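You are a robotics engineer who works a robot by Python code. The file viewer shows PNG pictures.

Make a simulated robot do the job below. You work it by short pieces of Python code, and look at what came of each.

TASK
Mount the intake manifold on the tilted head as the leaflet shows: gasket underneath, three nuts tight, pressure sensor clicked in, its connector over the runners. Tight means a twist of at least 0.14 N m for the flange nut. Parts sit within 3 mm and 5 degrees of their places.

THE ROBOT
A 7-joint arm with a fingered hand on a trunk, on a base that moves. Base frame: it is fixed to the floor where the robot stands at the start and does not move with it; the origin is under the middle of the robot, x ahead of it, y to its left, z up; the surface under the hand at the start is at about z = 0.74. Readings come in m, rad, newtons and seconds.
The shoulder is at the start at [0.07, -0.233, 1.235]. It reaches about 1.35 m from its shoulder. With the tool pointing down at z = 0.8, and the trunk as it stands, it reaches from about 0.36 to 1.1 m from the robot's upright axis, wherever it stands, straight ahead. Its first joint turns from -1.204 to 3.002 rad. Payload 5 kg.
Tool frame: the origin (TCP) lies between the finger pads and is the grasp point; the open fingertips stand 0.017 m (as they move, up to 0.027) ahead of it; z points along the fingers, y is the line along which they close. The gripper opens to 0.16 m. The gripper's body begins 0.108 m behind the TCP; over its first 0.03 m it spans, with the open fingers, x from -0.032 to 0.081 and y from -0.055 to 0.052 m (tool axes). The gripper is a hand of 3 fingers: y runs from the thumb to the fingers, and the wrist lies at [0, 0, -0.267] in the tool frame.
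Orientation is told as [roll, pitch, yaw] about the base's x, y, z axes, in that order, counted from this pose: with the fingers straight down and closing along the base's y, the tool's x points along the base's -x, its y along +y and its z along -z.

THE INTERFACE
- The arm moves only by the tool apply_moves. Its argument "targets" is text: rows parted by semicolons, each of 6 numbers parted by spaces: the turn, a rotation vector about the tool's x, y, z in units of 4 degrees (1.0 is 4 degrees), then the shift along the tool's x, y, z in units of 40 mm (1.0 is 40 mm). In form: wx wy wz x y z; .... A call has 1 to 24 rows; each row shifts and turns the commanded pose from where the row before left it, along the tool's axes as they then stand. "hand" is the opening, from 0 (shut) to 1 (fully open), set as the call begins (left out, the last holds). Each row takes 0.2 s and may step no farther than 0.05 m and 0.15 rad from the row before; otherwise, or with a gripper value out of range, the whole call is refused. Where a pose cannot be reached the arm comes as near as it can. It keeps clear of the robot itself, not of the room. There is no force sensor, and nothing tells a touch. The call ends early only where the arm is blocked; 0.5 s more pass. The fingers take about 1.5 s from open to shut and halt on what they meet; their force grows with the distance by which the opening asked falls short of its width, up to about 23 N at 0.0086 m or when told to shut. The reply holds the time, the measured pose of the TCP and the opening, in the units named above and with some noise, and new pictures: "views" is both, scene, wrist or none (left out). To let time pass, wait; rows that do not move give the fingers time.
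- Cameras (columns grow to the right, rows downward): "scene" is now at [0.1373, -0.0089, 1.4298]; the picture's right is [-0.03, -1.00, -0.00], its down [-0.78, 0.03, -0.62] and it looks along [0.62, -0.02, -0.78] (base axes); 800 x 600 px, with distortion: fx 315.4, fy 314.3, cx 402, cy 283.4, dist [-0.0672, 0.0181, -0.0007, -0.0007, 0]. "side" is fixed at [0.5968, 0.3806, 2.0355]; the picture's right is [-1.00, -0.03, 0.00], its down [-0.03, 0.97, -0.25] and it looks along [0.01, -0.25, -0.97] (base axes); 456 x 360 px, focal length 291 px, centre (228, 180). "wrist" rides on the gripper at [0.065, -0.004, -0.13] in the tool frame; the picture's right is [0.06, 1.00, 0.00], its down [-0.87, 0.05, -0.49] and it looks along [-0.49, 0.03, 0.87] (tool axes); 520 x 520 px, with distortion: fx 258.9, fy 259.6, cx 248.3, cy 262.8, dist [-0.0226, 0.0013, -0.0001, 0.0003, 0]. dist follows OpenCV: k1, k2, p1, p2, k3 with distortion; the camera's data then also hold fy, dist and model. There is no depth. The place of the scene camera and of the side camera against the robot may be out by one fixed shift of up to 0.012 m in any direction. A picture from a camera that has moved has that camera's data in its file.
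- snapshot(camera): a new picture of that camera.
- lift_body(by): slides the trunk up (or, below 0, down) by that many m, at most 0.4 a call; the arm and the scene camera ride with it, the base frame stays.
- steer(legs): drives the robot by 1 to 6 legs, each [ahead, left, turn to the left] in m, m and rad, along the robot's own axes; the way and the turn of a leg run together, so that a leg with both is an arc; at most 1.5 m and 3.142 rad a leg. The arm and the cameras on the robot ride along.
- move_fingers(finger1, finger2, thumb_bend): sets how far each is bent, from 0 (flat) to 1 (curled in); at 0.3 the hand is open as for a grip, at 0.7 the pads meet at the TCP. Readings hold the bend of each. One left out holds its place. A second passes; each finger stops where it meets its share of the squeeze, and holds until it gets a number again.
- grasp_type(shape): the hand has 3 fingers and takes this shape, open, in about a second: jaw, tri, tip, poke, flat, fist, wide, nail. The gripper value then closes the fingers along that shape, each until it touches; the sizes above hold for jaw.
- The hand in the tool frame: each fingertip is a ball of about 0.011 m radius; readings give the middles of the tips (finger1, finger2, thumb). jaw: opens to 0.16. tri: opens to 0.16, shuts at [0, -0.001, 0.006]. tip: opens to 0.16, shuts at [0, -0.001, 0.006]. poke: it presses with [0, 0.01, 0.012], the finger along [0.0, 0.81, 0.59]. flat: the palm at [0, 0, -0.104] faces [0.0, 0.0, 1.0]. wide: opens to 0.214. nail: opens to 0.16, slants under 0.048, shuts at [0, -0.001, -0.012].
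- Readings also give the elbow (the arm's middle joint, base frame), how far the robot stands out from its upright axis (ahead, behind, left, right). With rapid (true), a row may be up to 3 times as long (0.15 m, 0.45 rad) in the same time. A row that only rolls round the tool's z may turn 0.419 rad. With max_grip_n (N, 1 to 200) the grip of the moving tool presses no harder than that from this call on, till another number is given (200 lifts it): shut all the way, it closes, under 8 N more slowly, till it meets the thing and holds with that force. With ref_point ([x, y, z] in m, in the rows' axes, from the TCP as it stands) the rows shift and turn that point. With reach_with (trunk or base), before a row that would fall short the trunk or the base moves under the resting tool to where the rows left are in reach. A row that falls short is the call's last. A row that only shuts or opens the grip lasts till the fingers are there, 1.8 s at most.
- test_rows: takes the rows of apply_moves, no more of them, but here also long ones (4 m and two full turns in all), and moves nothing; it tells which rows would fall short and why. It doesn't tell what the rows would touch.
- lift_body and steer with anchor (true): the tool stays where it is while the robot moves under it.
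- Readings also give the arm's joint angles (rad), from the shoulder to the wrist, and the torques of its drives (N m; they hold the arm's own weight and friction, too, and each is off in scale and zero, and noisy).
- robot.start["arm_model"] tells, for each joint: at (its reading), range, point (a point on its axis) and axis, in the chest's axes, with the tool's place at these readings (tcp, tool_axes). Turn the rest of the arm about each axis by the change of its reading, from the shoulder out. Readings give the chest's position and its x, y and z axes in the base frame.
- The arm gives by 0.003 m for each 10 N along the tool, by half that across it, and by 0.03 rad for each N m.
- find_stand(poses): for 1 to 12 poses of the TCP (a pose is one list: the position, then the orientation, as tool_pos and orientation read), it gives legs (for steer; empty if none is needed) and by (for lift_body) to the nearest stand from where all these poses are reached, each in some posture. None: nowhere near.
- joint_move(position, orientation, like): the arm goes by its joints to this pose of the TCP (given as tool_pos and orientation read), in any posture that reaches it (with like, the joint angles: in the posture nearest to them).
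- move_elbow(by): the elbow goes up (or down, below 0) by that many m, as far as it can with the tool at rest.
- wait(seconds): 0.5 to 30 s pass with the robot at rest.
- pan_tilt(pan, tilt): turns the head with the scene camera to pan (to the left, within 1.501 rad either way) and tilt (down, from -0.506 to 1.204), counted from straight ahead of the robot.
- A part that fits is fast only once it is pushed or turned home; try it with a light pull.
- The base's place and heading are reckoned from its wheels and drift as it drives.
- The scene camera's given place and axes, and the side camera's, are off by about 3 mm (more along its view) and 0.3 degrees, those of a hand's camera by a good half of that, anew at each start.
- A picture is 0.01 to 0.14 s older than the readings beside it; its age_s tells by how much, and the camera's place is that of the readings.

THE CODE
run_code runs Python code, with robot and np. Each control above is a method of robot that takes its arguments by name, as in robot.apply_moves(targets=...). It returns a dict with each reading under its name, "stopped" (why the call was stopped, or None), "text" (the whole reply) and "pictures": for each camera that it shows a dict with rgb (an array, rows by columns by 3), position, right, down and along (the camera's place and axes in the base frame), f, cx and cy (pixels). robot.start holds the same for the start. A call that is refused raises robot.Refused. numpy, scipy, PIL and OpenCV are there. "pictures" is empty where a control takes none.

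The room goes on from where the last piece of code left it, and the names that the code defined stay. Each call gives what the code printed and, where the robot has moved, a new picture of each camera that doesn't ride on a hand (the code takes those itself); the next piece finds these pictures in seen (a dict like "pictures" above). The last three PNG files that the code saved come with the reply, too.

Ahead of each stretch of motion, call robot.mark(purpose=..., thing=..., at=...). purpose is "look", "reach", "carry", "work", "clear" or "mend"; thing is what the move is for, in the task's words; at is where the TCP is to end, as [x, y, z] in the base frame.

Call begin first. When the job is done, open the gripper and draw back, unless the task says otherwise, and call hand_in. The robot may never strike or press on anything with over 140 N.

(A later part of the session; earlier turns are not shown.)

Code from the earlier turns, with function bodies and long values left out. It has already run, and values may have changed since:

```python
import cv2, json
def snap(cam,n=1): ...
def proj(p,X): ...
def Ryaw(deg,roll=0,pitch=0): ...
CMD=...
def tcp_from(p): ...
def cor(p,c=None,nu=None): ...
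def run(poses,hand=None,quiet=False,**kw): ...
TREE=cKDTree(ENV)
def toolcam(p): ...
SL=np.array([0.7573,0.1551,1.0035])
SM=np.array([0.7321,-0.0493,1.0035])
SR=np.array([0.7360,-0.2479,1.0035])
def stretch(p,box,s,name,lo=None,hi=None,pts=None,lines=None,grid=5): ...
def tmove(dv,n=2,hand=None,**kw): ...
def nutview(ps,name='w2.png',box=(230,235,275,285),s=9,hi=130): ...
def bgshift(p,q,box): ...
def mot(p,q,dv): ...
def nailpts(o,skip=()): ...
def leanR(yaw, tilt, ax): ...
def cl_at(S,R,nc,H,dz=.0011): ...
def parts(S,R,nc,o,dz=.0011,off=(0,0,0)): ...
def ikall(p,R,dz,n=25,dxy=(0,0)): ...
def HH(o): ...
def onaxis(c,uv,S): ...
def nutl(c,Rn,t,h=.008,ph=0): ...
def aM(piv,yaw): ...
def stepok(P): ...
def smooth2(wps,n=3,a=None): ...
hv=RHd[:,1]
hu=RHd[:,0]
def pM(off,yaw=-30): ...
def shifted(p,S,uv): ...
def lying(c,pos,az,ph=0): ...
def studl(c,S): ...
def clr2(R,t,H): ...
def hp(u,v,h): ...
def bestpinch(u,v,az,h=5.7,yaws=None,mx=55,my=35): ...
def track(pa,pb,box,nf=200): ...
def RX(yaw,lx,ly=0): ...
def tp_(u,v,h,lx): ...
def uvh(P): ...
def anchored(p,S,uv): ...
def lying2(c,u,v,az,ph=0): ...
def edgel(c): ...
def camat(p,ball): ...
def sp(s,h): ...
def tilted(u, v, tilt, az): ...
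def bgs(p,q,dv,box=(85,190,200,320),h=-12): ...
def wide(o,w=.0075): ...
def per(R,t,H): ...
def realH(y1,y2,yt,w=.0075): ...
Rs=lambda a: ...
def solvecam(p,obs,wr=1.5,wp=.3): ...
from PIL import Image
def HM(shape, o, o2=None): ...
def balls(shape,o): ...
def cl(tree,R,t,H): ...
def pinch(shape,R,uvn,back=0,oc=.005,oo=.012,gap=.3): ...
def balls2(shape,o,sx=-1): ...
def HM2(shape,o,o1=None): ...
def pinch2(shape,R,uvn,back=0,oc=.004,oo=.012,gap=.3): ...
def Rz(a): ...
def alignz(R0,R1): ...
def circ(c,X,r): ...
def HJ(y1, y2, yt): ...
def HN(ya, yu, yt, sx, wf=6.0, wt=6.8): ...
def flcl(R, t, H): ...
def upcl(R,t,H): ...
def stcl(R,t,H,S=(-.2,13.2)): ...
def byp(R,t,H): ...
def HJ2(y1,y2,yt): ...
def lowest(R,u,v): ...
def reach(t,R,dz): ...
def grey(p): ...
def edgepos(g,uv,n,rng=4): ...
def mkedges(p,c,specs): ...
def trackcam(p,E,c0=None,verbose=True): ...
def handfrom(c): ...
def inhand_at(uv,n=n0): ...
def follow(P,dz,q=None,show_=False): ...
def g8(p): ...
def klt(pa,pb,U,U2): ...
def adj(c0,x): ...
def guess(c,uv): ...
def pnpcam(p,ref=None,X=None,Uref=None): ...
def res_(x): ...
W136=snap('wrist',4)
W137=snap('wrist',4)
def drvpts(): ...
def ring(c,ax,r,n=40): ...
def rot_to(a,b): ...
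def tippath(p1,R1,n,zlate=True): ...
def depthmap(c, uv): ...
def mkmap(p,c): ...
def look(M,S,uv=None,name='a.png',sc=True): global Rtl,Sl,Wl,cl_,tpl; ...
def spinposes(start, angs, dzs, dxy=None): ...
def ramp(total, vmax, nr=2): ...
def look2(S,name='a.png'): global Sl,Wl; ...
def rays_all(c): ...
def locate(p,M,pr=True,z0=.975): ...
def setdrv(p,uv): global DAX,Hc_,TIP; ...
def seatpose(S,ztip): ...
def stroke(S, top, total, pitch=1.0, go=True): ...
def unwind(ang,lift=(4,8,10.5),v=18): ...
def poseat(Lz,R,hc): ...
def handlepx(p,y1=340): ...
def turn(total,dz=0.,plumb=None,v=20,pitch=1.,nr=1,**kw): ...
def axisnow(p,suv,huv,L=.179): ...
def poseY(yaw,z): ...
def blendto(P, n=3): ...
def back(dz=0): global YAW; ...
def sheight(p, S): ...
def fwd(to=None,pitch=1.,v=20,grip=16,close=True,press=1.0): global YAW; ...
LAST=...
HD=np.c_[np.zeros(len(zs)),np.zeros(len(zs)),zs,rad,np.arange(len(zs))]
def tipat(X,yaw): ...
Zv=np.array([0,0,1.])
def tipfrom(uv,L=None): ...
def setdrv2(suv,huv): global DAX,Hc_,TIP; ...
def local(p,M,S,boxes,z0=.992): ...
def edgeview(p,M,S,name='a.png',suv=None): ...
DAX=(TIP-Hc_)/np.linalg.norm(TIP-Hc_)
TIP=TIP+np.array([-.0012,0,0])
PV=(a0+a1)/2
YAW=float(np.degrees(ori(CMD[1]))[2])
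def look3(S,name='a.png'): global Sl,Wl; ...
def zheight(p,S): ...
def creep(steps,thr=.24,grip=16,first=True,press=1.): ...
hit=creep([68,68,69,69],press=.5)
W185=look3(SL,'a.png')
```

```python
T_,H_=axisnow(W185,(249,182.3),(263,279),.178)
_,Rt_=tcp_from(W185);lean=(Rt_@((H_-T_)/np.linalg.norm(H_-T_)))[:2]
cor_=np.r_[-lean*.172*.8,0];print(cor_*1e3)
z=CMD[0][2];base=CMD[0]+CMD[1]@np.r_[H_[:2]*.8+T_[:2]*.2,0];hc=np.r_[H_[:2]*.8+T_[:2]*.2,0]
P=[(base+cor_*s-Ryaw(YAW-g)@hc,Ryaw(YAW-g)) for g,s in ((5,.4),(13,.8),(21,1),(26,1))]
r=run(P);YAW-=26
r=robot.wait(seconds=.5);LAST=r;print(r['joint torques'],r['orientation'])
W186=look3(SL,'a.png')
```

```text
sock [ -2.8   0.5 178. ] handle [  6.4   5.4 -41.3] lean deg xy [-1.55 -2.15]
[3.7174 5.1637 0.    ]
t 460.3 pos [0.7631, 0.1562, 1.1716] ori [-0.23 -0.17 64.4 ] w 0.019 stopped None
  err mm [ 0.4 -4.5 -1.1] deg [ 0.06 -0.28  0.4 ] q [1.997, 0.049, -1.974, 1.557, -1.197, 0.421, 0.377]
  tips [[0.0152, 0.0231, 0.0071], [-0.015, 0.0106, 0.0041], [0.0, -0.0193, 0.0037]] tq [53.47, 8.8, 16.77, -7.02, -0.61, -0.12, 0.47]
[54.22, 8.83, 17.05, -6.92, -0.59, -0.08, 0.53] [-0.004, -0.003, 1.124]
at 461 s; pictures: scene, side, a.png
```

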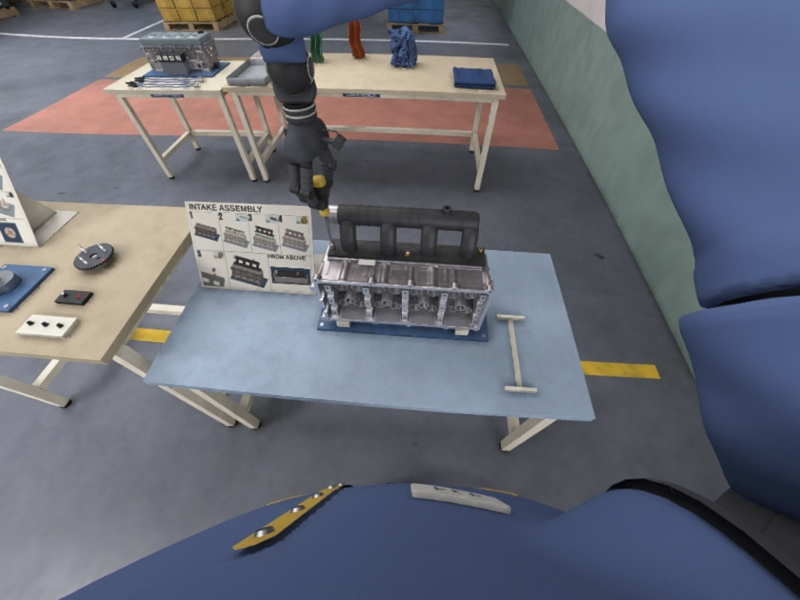

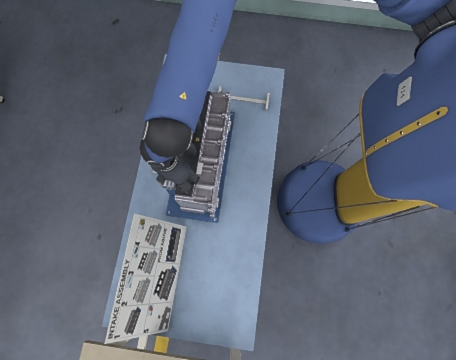

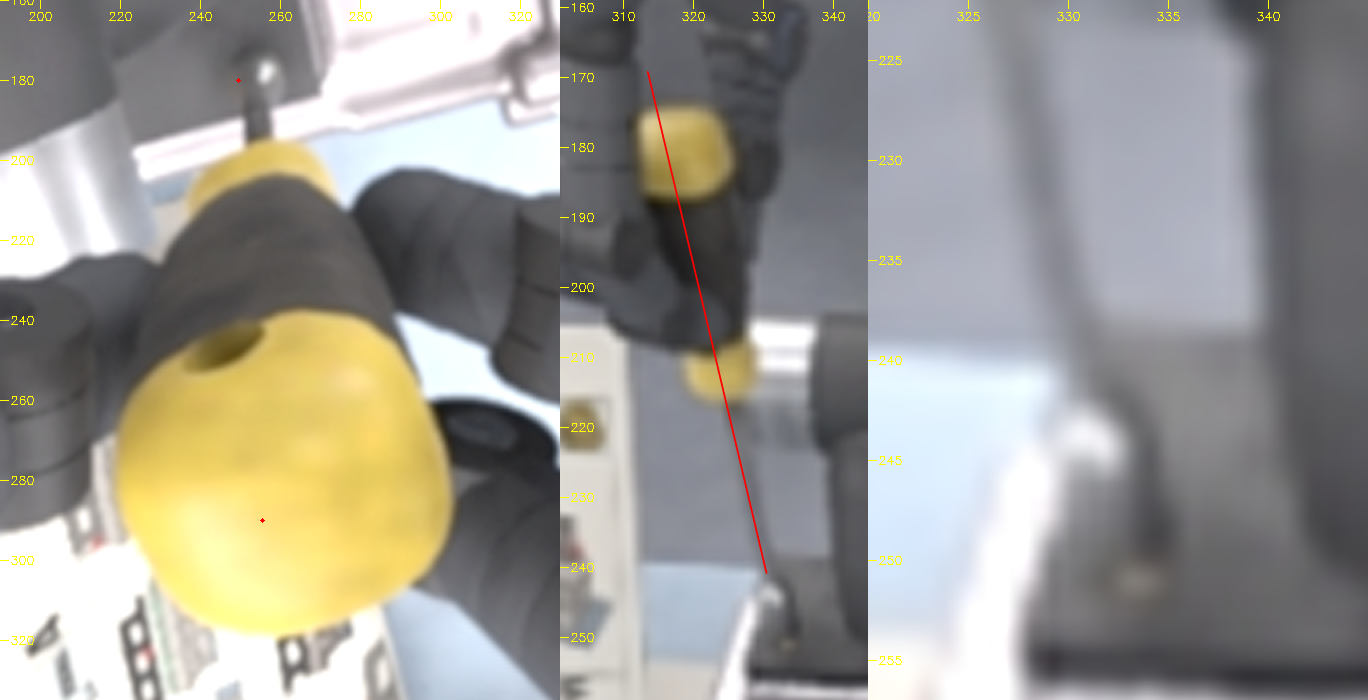

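```python
T_,H_=axisnow(W186,(253.8,179.5),(261,278),.178)
robot.mark(purpose='reach',thing='nut driver, squared in the fingers',at=[float(x) for x in CMD[0]])
hc=np.r_[H_[:2]*.8+T_[:2]*.2,0];base=CMD[0]+CMD[1]@hc
r=run([(base-Ryaw(YAW+g)@hc,Ryaw(YAW+g)) for g in (3,5)]);YAW+=5
z=CMD[0][2];PV[:2]+=[.0003,.0003]
P=[tuple(CMD)]+blendto([poseY(YAW+g,z-d) for g,d in ((8,.0005),(17,.001),(24,.0015))])
r=run(P,hand=.044/.16,rapid=True);YAW+=24
W187=look3(SL,'a.png');print(YAW)
```

```text
sock [  0.7   5.9 178. ] handle [  6.8   4.6 -41.3] lean deg xy [-0.89 -1.45]
t 462.2 pos [0.761, 0.1577, 1.1714] ori [-0.11 -0.17 68.75] w 0.0182 stopped None
  err mm [-1.5 -3.6 -1.3] deg [ 0.12 -0.17 -0.25] q [2.0, 0.047, -1.979, 1.555, -1.189, 0.428, 0.304]
  tips [[0.0152, 0.0231, 0.0071], [-0.0153, 0.0118, 0.0047], [0.0, -0.0193, 0.0037]] tq [54.36, 7.93, 17.86, -7.16, -0.08, 0.05, 0.16]
t 464.7 pos [0.7574, 0.1537, 1.1708] ori [-0.17  0.06 92.82] w 0.0438 stopped None
  err mm [-0.4 -4.6 -0.4] deg [-0.05 -0.17 -0.18] q [2.04, 0.037, -2.039, 1.583, -1.117, 0.456, -0.079]
  tips [[0.0148, 0.0333, 0.0063], [-0.0154, 0.0317, 0.0061], [0.0003, -0.034, 0.0049]] tq [51.21, 7.83, 17.0, -6.94, 0.0, 0.05, 0.1]
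93.0
at 465 s; pictures: scene, side, a.png
```

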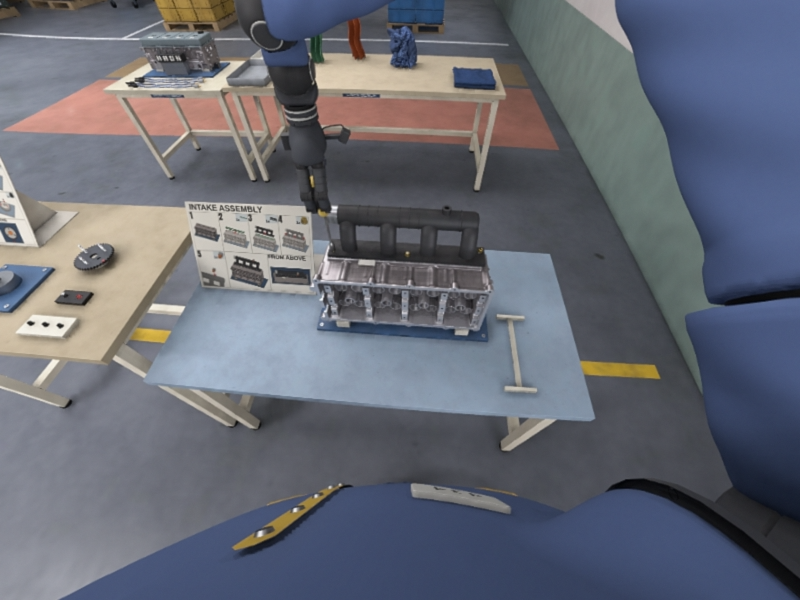

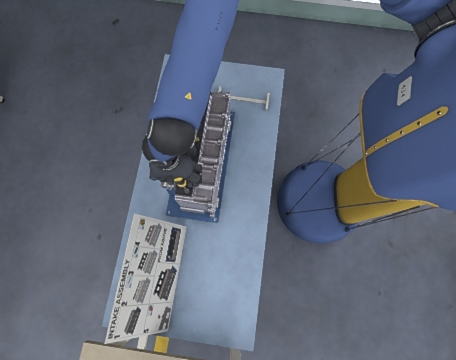

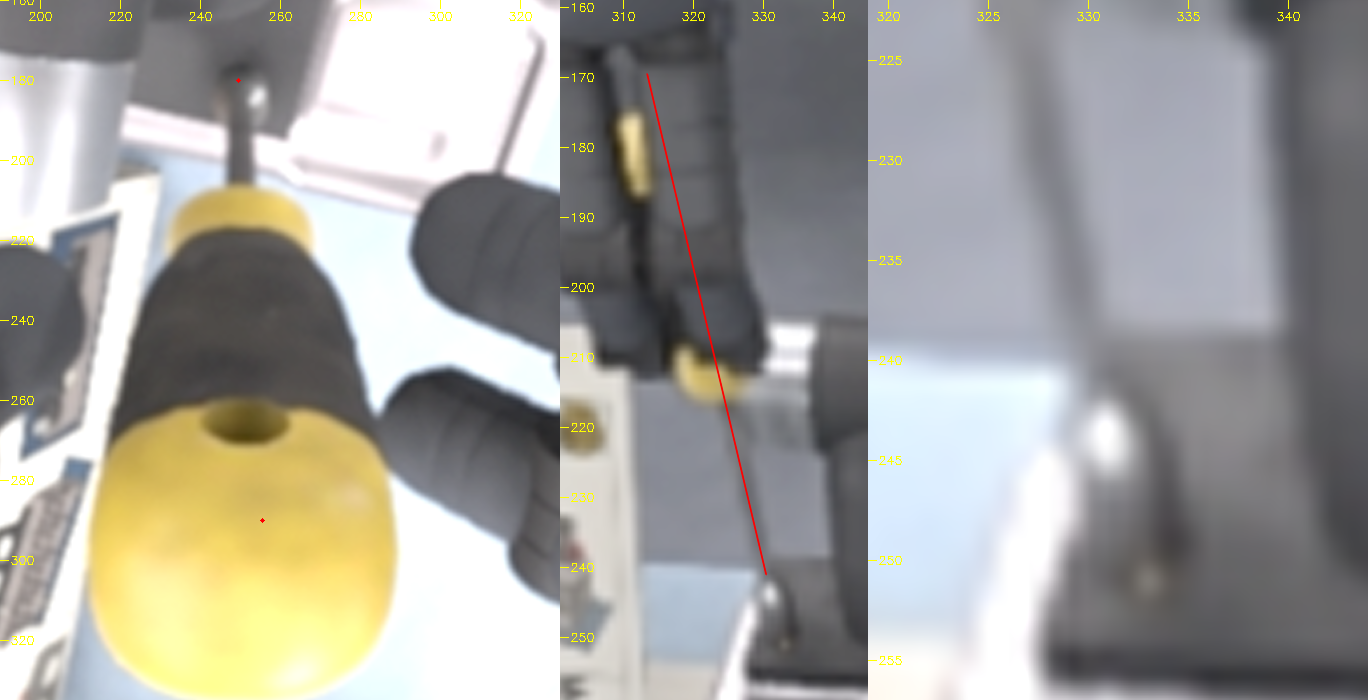

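```python
p0=CMD[0]+CMD[1]@np.array([-.002,-.0012,0]);R0=CMD[1].copy()
OFF7=np.array([-.0025,.002,.003])
hovR=tipat(SR+Zv*.016+hv*.019,120)
robot.mark(purpose='carry',thing='nut driver to the right nut',at=[float(x) for x in hovR[0]])
r=run([(p0,R0),(p0,R0),(p0,R0),(p0+Zv*.004,R0),(p0+Zv*.013,R0),(p0+Zv*.02,R0)],hand=0,max_grip_n=16)
W188=snap('wrist',3)
wps=[tipat(SL+Zv*.027+hv*.024+hu*.008,95),tipat(SL+Zv*.034+hv*.04+hu*.06,99),tipat(SM+Zv*.036+hv*.042,107),tipat(SR+Zv*.032+hv*.04-hu*.045,116),hovR]
P=smooth2(wps,17);cc=[round(cl(TREE,R_,p_,HD)[0]) for p_,R_ in P];print(len(P),cc)
if not r['stopped'] and r['width']>.015 and min(cc)>15:
    r=run(P);YAW=120.
    W189=snap('wrist',10);S189=snap('scene',10)
    Image.fromarray(np.hstack([stretch(W,(190,140,330,345),4,None,lo=0,hi=230,grid=20) for W in (W188,W189)])).save('a.png')
    stretch(W189,(218,150,273,205),18,'b.png',lo=10,hi=220)
```

```text
t 466.5 pos [0.76, 0.1559, 1.1894] ori [-0.17  0.06 92.82] w 0.0216 stopped None
  err mm [ 1.1 -4.5 -1.8] deg [-0.05 -0.17 -0.18] q [2.059, 0.037, -2.026, 1.576, -1.133, 0.476, -0.086]
  tips [[0.015, 0.0208, 0.0056], [-0.0156, 0.0208, 0.0066], [-0.0005, -0.0215, 0.0041]] tq [52.62, 8.34, 16.17, -7.74, 0.04, 0.22, 0.09]
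17 [22, 29, 32, 32, 42, 52, 42, 43, 53, 37, 30, 38, 24, 7, 2, 6, 9]
at 467 s; pictures: scene, side
```

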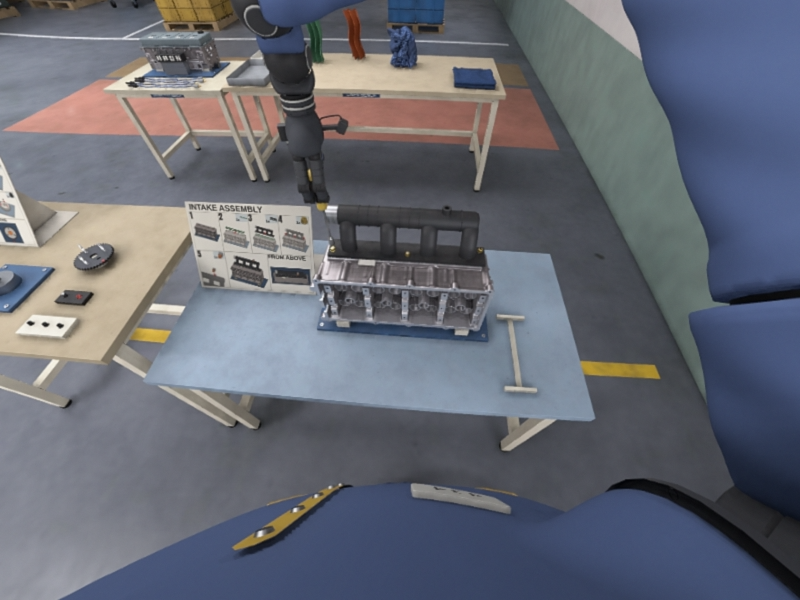

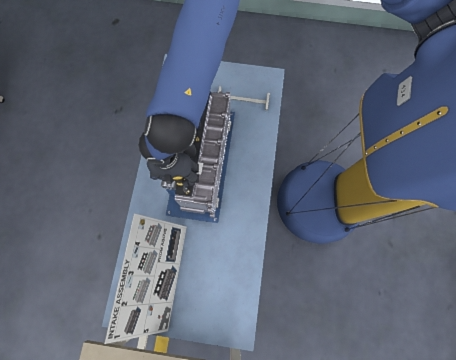

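```python
print(uvh(SR),uvh(SM),uvh(SL))
for du,dv in ((0,0),(10,10),(14,14),(18,8),(19,0),(10,18)):
    p,R=tipat(SR+Zv*.016+hv*dv*1e-3+hu*du*1e-3,120);print(du,dv,cl(TREE,R,p-OFF7,HD))
p,R=tipat(SR+Zv*-.002,120);print('on nut',cl(TREE,R,p-OFF7,HD[3:]))
A=TREE.data*1e3;k=(A[:,0]>150)&(-A[:,2]-14.2>5);B=A[k];print(B[:,0].max())
for h0 in (10,30,50,70,90,105):
    b=B[abs(-B[:,2]-14.2-h0)<3];print(h0,b[:,0].max().round(1),b[:,1].max().round(1))
for nm_,W in (('a',W136),('b',W137)):
    Image.fromarray(cv2.resize(W['rgb'].astype(np.uint8),None,fx=1.6,fy=1.6,interpolation=cv2.INTER_CUBIC)).save(nm_+'.png')
Sx=snap('scene',10);cs=dict(cor(Sx));stretch(Sx,(440,195,505,270),12,'c.png',lines=[(proj(cs,np.array([SR+Zv*.01,SR+Zv*.24])),(255,0,0))])
```

```text
[196.7 -13.    8.6] [-0.2 13.2  8.6] [-206.2   11.1    8.6]
0 0 (np.float64(9.798404682297534), 6)
10 10 (np.float64(18.60560715698582), 1)
14 14 (np.float64(22.635304532480546), 0)
18 8 (np.float64(23.644617964770234), 0)
19 0 (np.float64(23.846119379869336), 0)
10 18 (np.float64(18.93895724303356), 0)
on nut (np.float64(9.799122007116802), 8)
182.00000000000037
10 179.7 17.1
30 179.7 15.4
50 179.7 10.1
70 182.0 -0.5
90 182.0 -14.0
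105 182.0 -23.1
at 467 s; pictures: a.png, b.png, c.png
```

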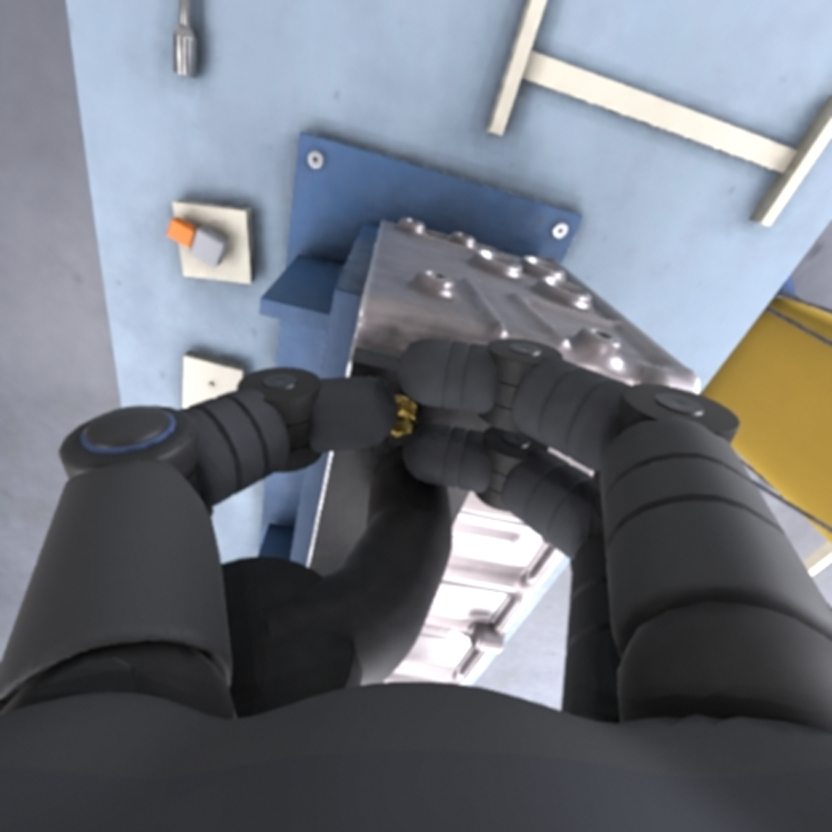

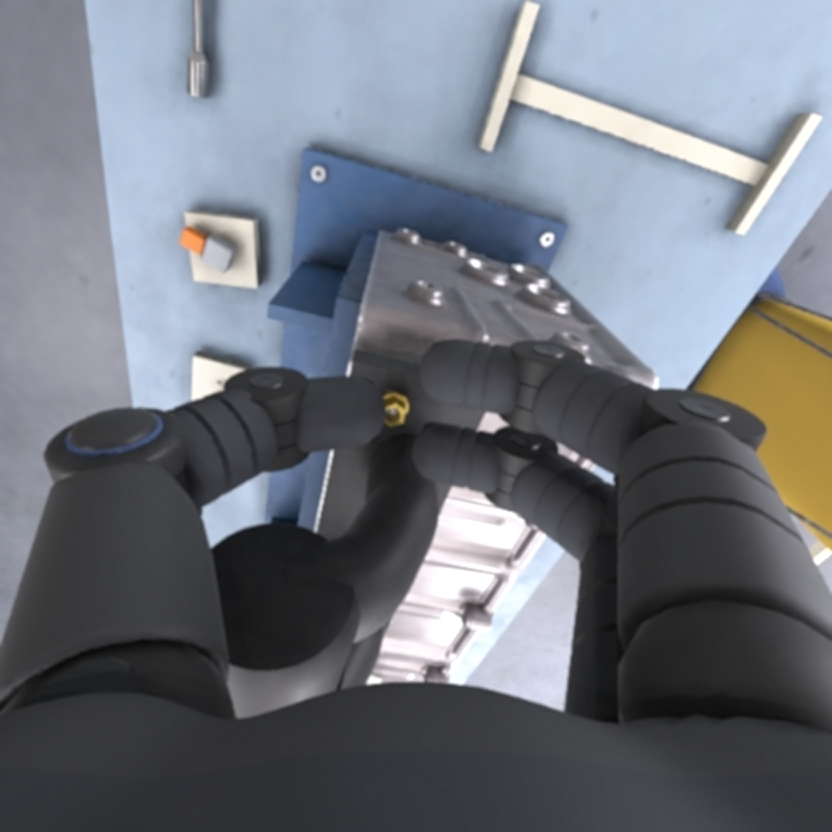

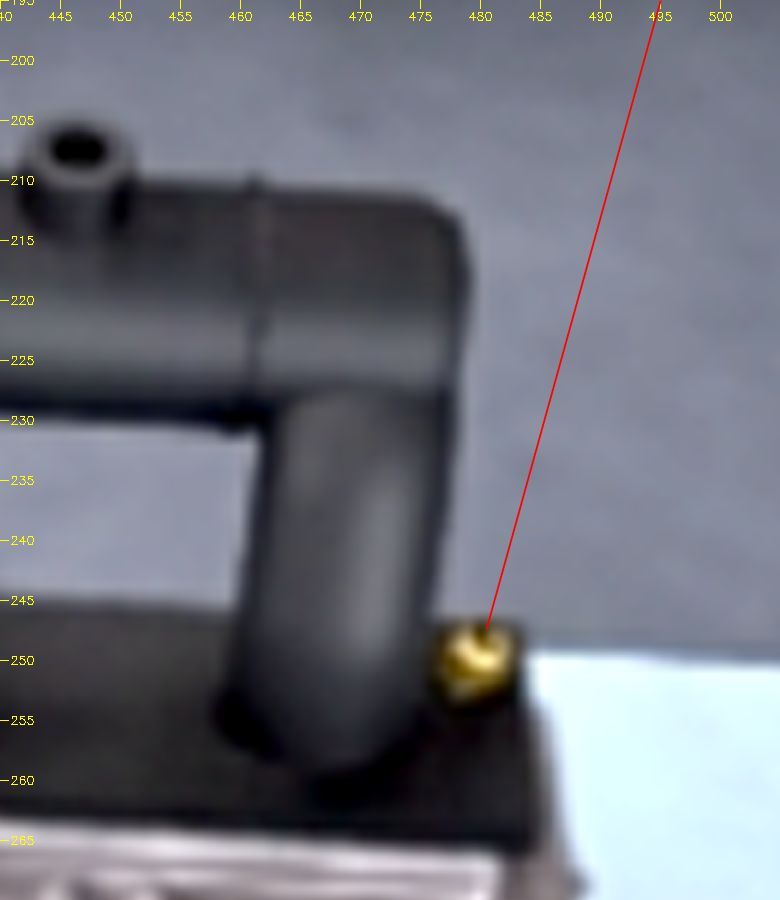

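```python
hovR=tipat(SR+Zv*.015+hv*.013+hu*.012,120)
robot.mark(purpose='carry',thing='nut driver to the right nut',at=[float(x) for x in hovR[0]])
wps=[tipat(SL+Zv*.027+hv*.024+hu*.008,95),tipat(SL+Zv*.034+hv*.04+hu*.06,99),tipat(SM+Zv*.036+hv*.042,107),tipat(SR+Zv*.034+hv*.066-hu*.05,114),tipat(SR+Zv*.025+hv*.047+hu*.003,118),hovR]
P=smooth2(wps,18);cc=[round(cl(TREE,R_,p_-OFF7,HD)[0]) for p_,R_ in P];print(len(P),cc)
if min(cc)>15:
    r=run(P);YAW=120.
    W189=snap('wrist',10);S189=snap('scene',10)
    Image.fromarray(np.hstack([stretch(W,(190,140,330,345),4,None,lo=0,hi=230,grid=20) for W in (W188,W189)])).save('a.png')
    stretch(W189,(218,150,273,205),18,'b.png',lo=10,hi=220)
```

```text
18 [19, 26, 28, 28, 39, 47, 36, 39, 49, 38, 37, 49, 39, 29, 27, 24, 21, 21]
t 470.7 pos [0.7167, -0.2607, 1.1966] ori [ -0.23   0.   119.81] w 0.0214 stopped None
  err mm [-3.8 -5.1 -0.9] deg [ 0.11 -0.2  -0.19] q [2.218, 0.696, -2.227, 1.963, -1.194, 0.36, -0.916]
  tips [[0.015, 0.0208, 0.0056], [-0.0156, 0.0208, 0.0066], [-0.0005, -0.0215, 0.0041]] tq [43.07, -10.37, 17.9, -5.67, 0.15, 0.09, 0.05]
at 471 s; pictures: scene, side, a.png, b.png
```

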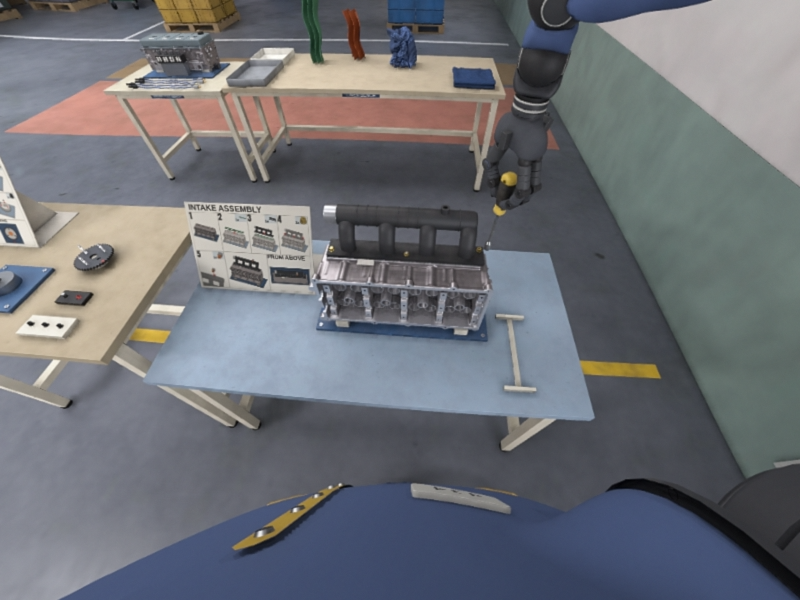

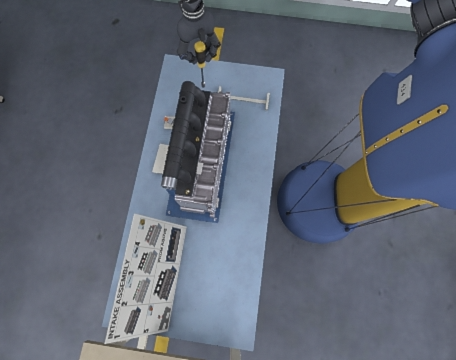

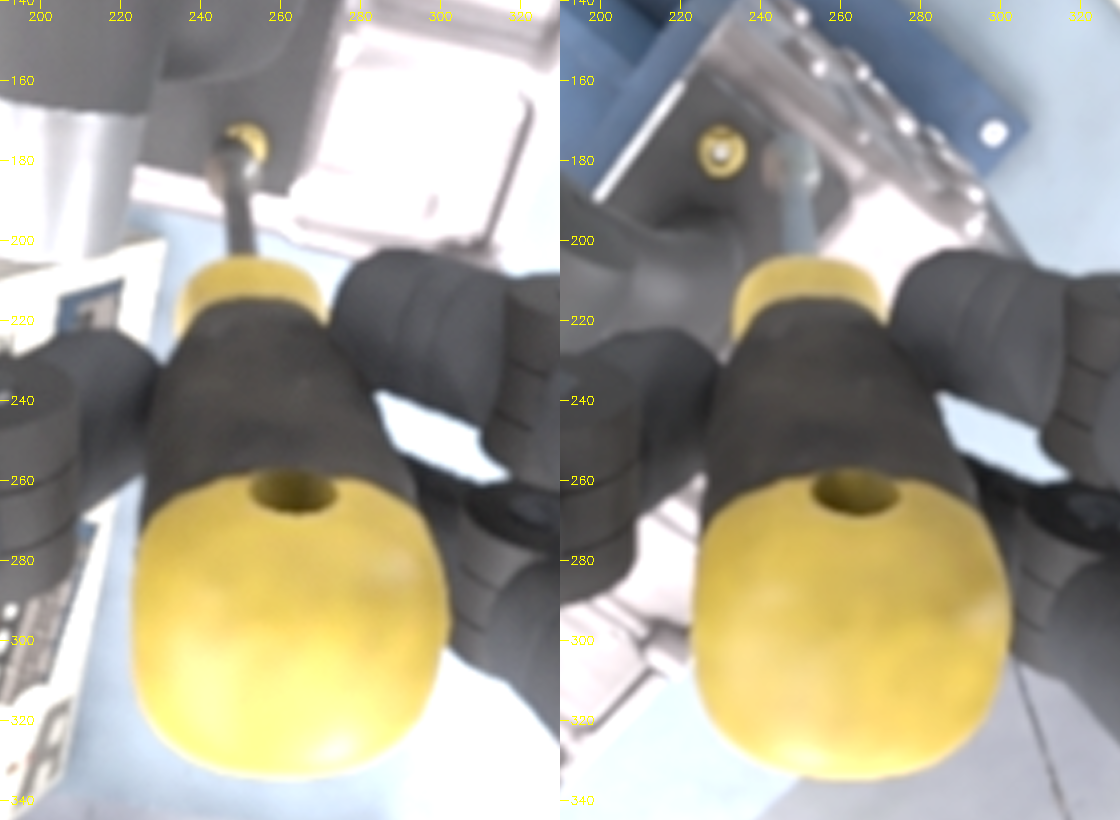

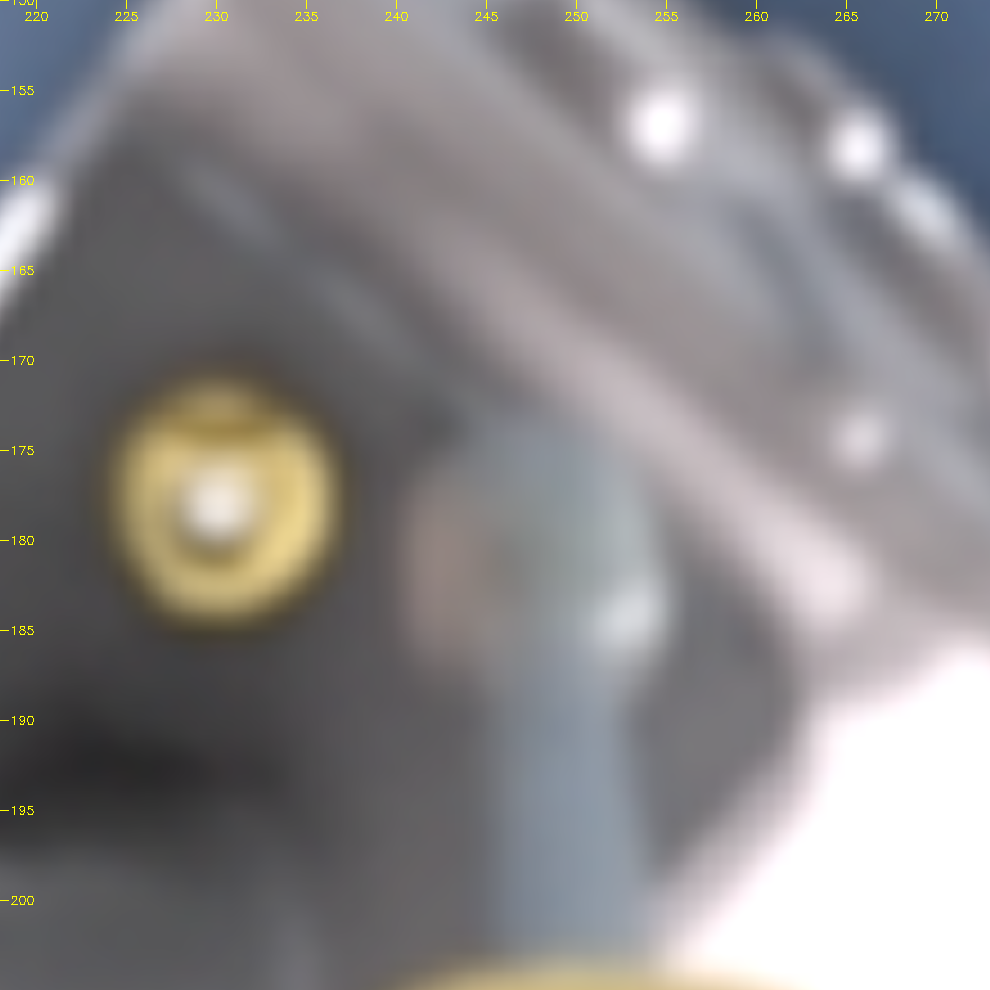

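```python
LZ=.175
c189,tpl,Rtl=anchored(W189,SR,(230.1,177.9));print('cmd-true',(CMD[0]-tpl)*1e3)
setdrv2((247.2,179.4),(263,295.5))
print((tpl+Rtl@TIP-SR)*1e3,Rtl@DAX)
MR=mkmap(W189,c189);MR['c']=c189
def sceneov(p,S,Tw,aw,name):
    cs=dict(cor(p));u=proj(cs,S);x0,y0=int(u[0])-14,int(u[1])-22
    L=[(proj(cs,ring(Tw,aw,.0072)),(255,0,0)),(proj(cs,ring(Tw-aw*.02,aw,.0072)),(0,255,0)),(proj(cs,ring(S-[0,0,.003],Zv,.007)),(255,0,255)),(proj(cs,np.array([S+Zv*.01,S+Zv*.1])),(0,255,255))]
    a=np.hstack([stretch(p,(x0,y0,x0+32,y0+32),20,None,lines=L,lo=5,hi=230),stretch(p,(x0,y0,x0+32,y0+32),20,None,lo=5,hi=230)]);Image.fromarray(a).save(name)
sceneov(S189,SR,tpl+Rtl@TIP,Rtl@DAX,'c.png')
a=seatpose(SR,4.2+3.5)
robot.mark(purpose='reach',thing='right nut with the nut driver',at=[float(x) for x in a[0]])
r=run(tippath(a[0],a[1],5))
W190=snap('wrist',12);S190=snap('scene',16)
edgeview(W190,MR,SR,'a.png',suv=(247.2,179.4))
sceneov(S190,SR,SR+Zv*.0077,-Zv,'b.png')
```

```text
cmd-true [3.7354 5.4223 2.2456]
TIP [  1.   -1.8 175. ] handle [  0.3   5.8 -44.3]
[-16.5142 -12.8401  16.7633] [ 0.0355  0.0159 -0.9992]
t 472.3 pos [0.7393, -0.2448, 1.1872] ori [  1.66  -0.17 119.63] w 0.0218 stopped None
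  err mm [-4.  -4.8 -1.2] deg [ 0.23 -0.51 -0.36] q [2.18, 0.634, -2.222, 1.885, -1.199, 0.393, -0.934]
  tips [[0.015, 0.0208, 0.0056], [-0.0156, 0.0208, 0.0066], [0.0, -0.0213, 0.0053]] tq [46.06, -8.42, 18.0, -5.8, 0.03, 0.28, 0.08]
nut px before shift [248.68 179.18]
at 472 s; pictures: scene, side, c.png, a.png, b.png
```

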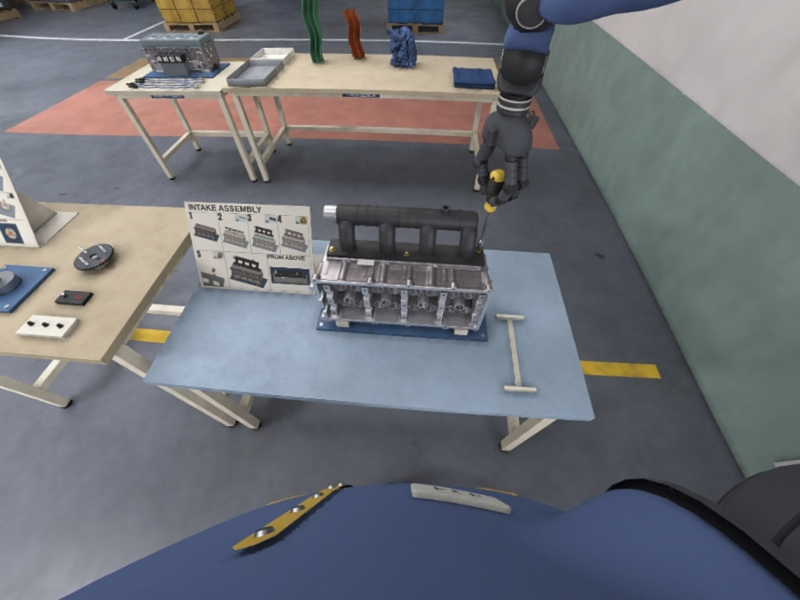

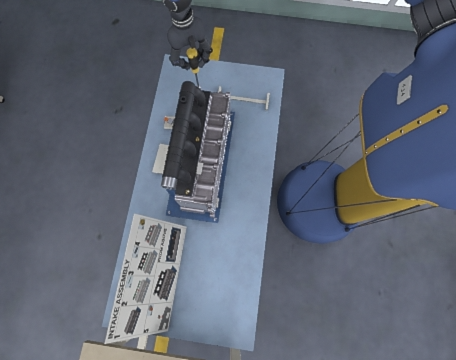

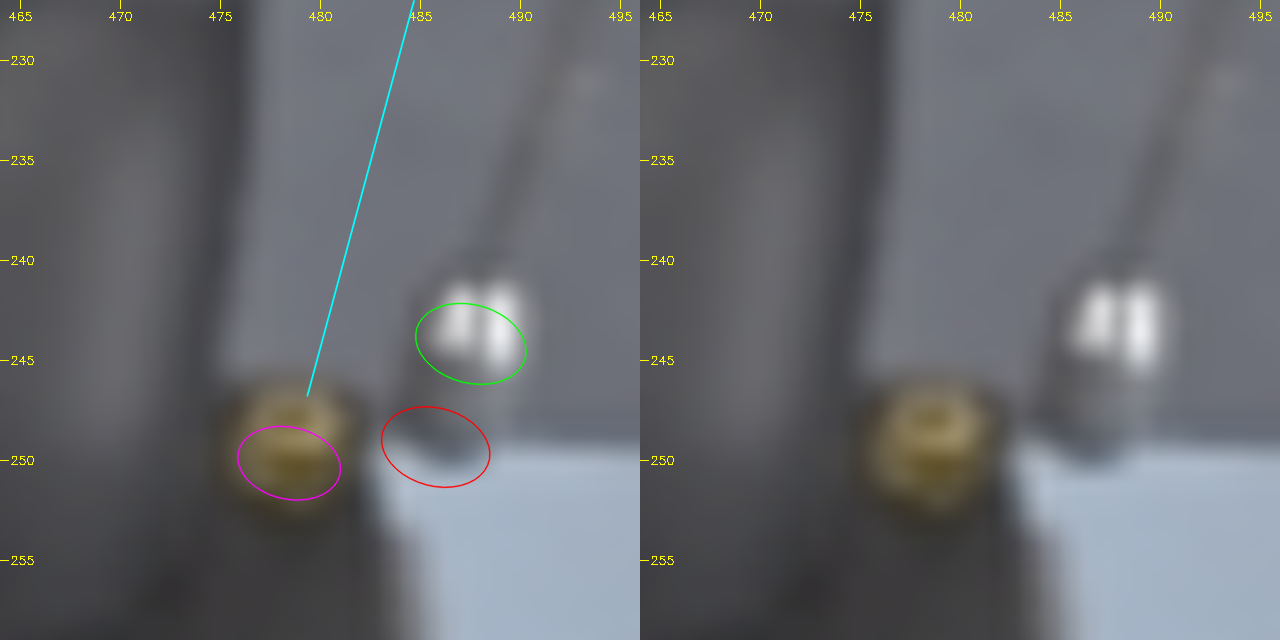

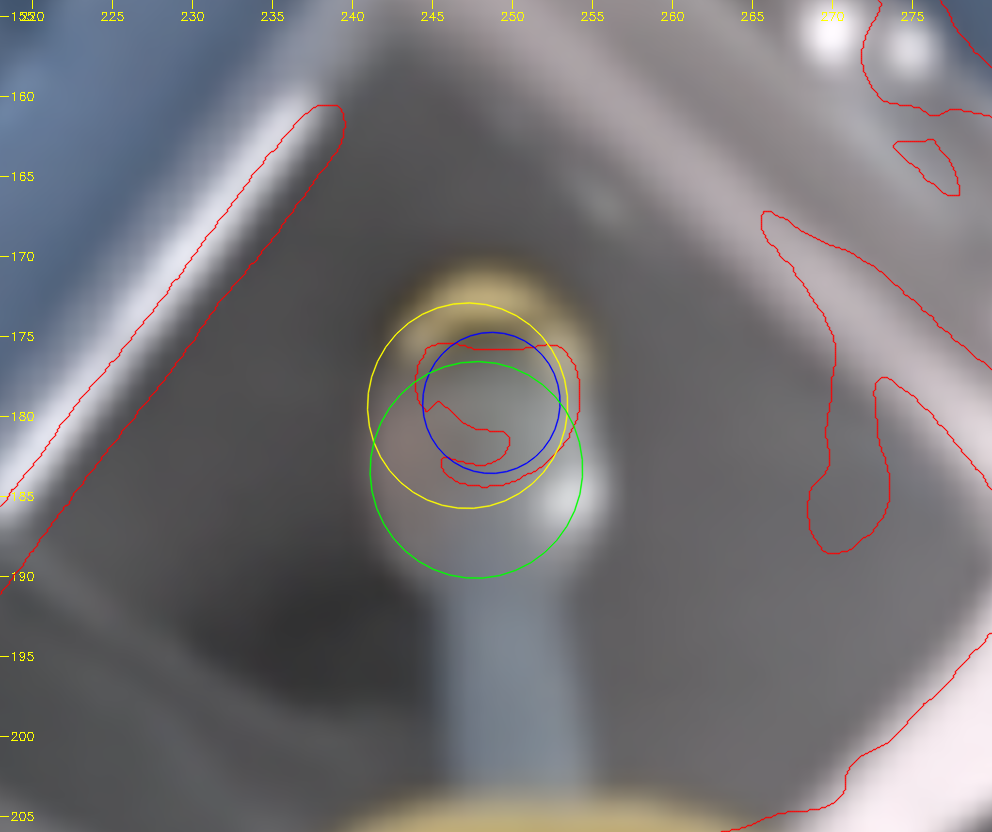

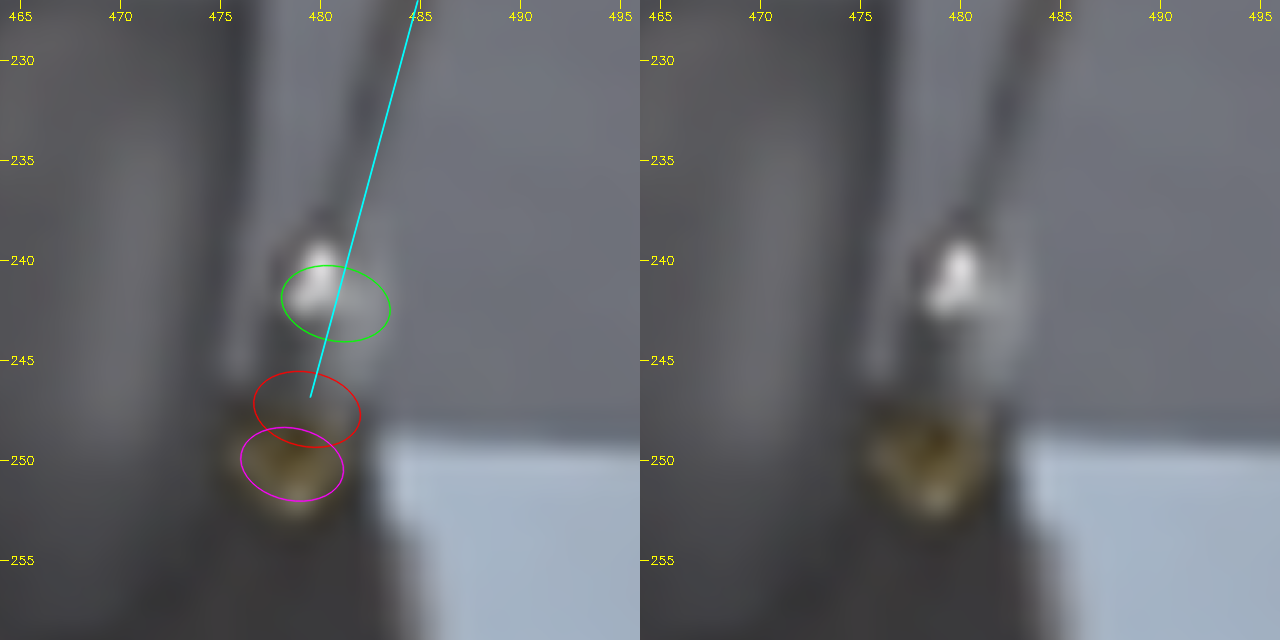

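```python
setdrv2((247.7,180.6),(263,295.5))
p0,R0=CMD[0].copy(),CMD[1].copy();d=R0@np.array([.0011,.001,0]);d[2]=0
r=run([(p0+d-Zv*z*1e-3,R0) for z in (1,2.8,4.5,5.8)])
W191=snap('wrist',12);S191=snap('scene',16)
edgeview(W191,MR,SR,'a.png',suv=(247.7,180.6))
sceneov(S191,SR,SR+Zv*.0042,-Zv,'b.png')
```

```text
TIP [ -0.3  -1.1 175. ] handle [  0.3   5.8 -44.3]
t 473.3 pos [0.7414, -0.2448, 1.1821] ori [  1.66  -0.17 119.63] w 0.0218 stopped None
  err mm [-1.5 -3.4 -0.5] deg [ 0.23 -0.51 -0.36] q [2.18, 0.632, -2.236, 1.885, -1.187, 0.387, -0.934]
  tips [[0.015, 0.0208, 0.0056], [-0.0156, 0.0208, 0.0066], [0.0, -0.0213, 0.0053]] tq [46.14, -7.84, 17.71, -5.06, 0.03, 0.12, 0.04]
nut px before shift [248.65 180.47]
at 473 s; pictures: scene, side, a.png, b.png
```

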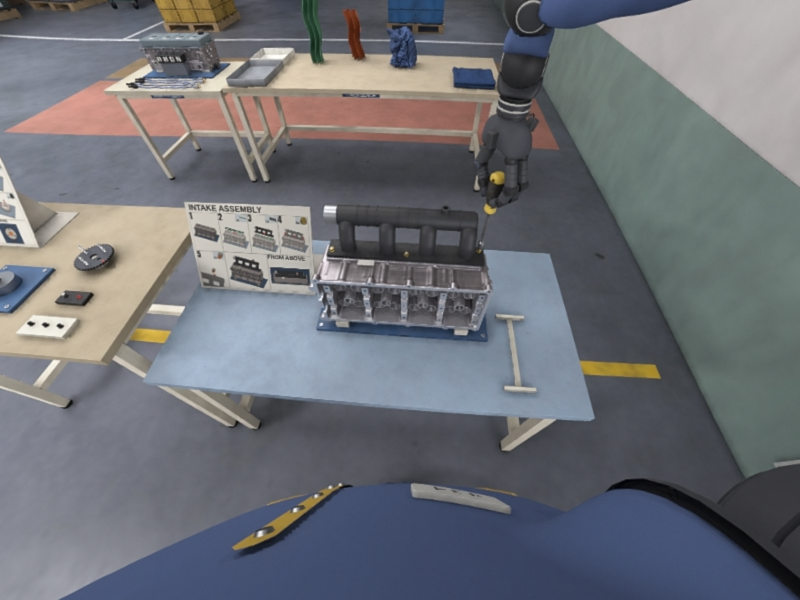

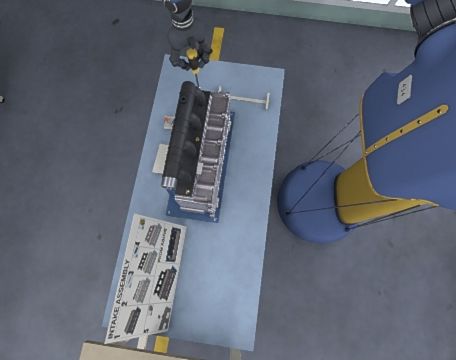

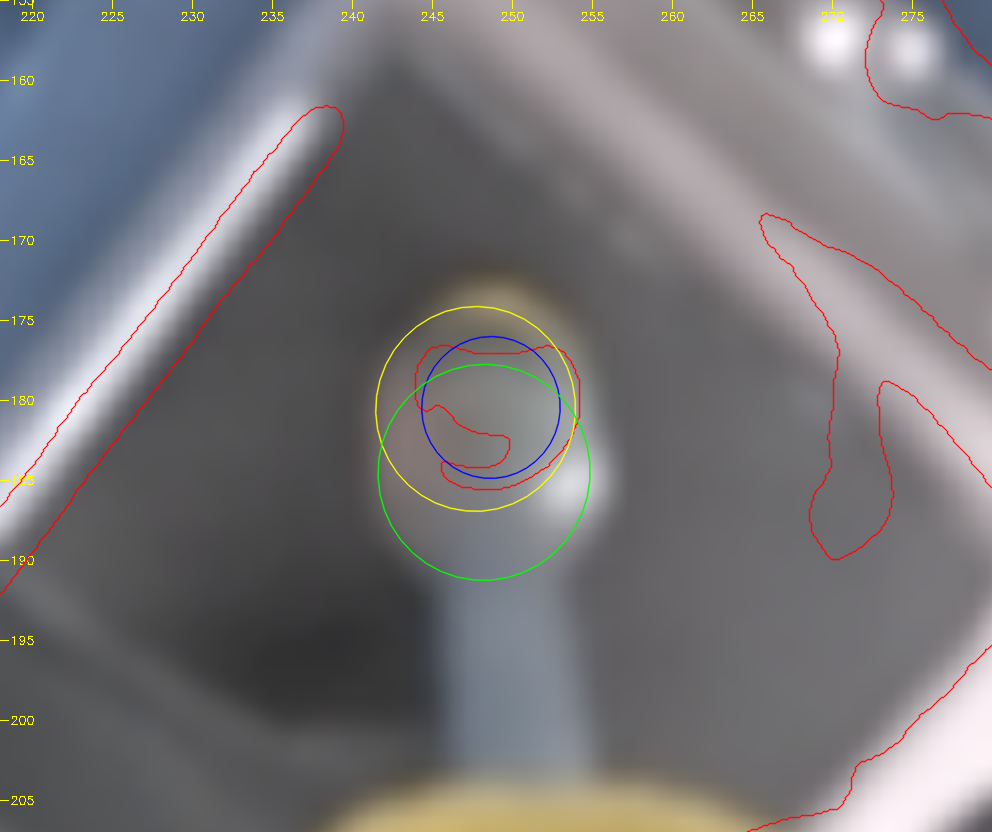

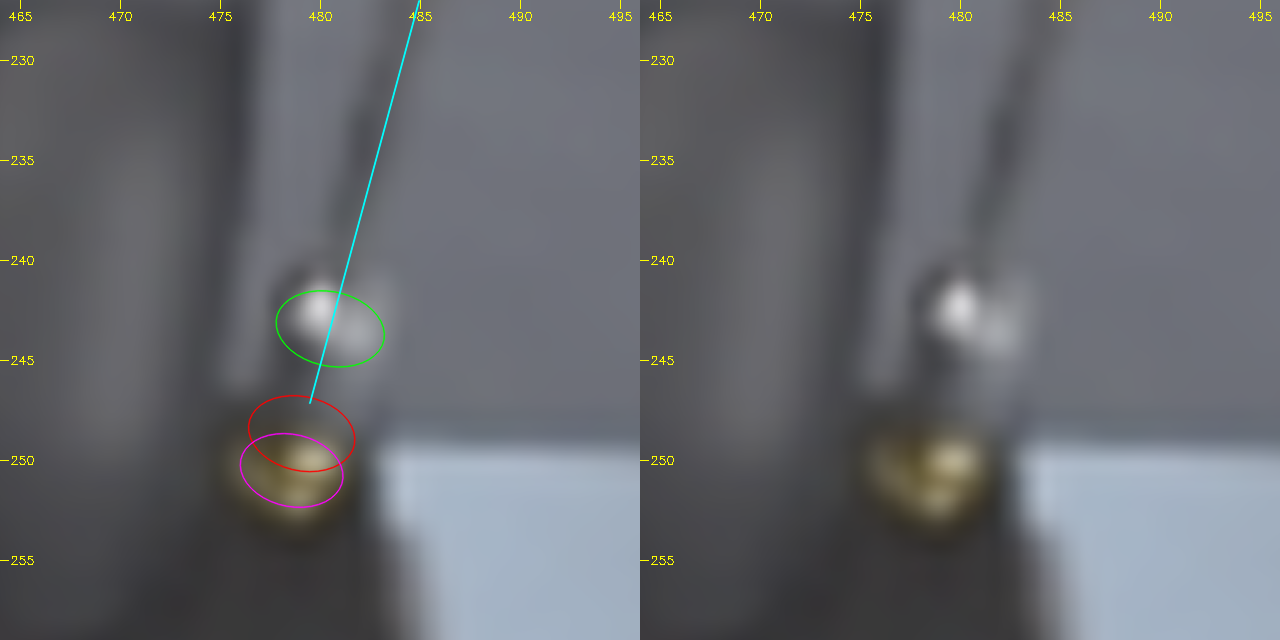

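```python
setdrv2((247.9,180.7),(263,295.5));TIPp=TIP.copy();TIP=TIP+np.array([-.0008,0,0])
d=CMD[1]@np.array([.0004,.0009,0]);d[2]=0;st=(CMD[0]+d,CMD[1].copy());a0=st[0]+st[1]@TIPp
P=spinposes(st,[0,0,5,14,24,34,44,54,64,74,84,94,102,106],np.r_[-.3,-1.4,np.array([-.1,-.3,-.5,-.7,-.9,-1.1,-1.4,-1.9,-2.5,-3.1,-3.7,-4.2])-1.6])
robot.mark(purpose='work',thing='right nut',at=[float(x) for x in P[-1][0]])
r=run(P,rapid=True);YAW-=106
W192=look3(SR);S192=Sl
sceneov(S192,SR,SR-Zv*.002,-Zv,'b.png')
```

```text
TIP [ -0.4  -0.9 175. ] handle [  0.3   5.8 -44.3]
t 476.6 pos [0.7336, -0.2542, 1.1768] ori [ 2.29 -0.69 13.64] w 0.0218 stopped None
  err mm [-2.3 -4.5 -0. ] deg [ 0.18 -0.43 -0.36] q [2.073, 0.747, -2.065, 1.915, -1.281, 0.305, 0.888]
  tips [[0.015, 0.0208, 0.0056], [-0.0156, 0.0208, 0.0066], [0.0002, -0.0217, 0.0055]] tq [43.6, -8.59, 18.14, -3.82, 0.04, 0.21, 0.08]
at 477 s; pictures: scene, side, a.png, b.png
```

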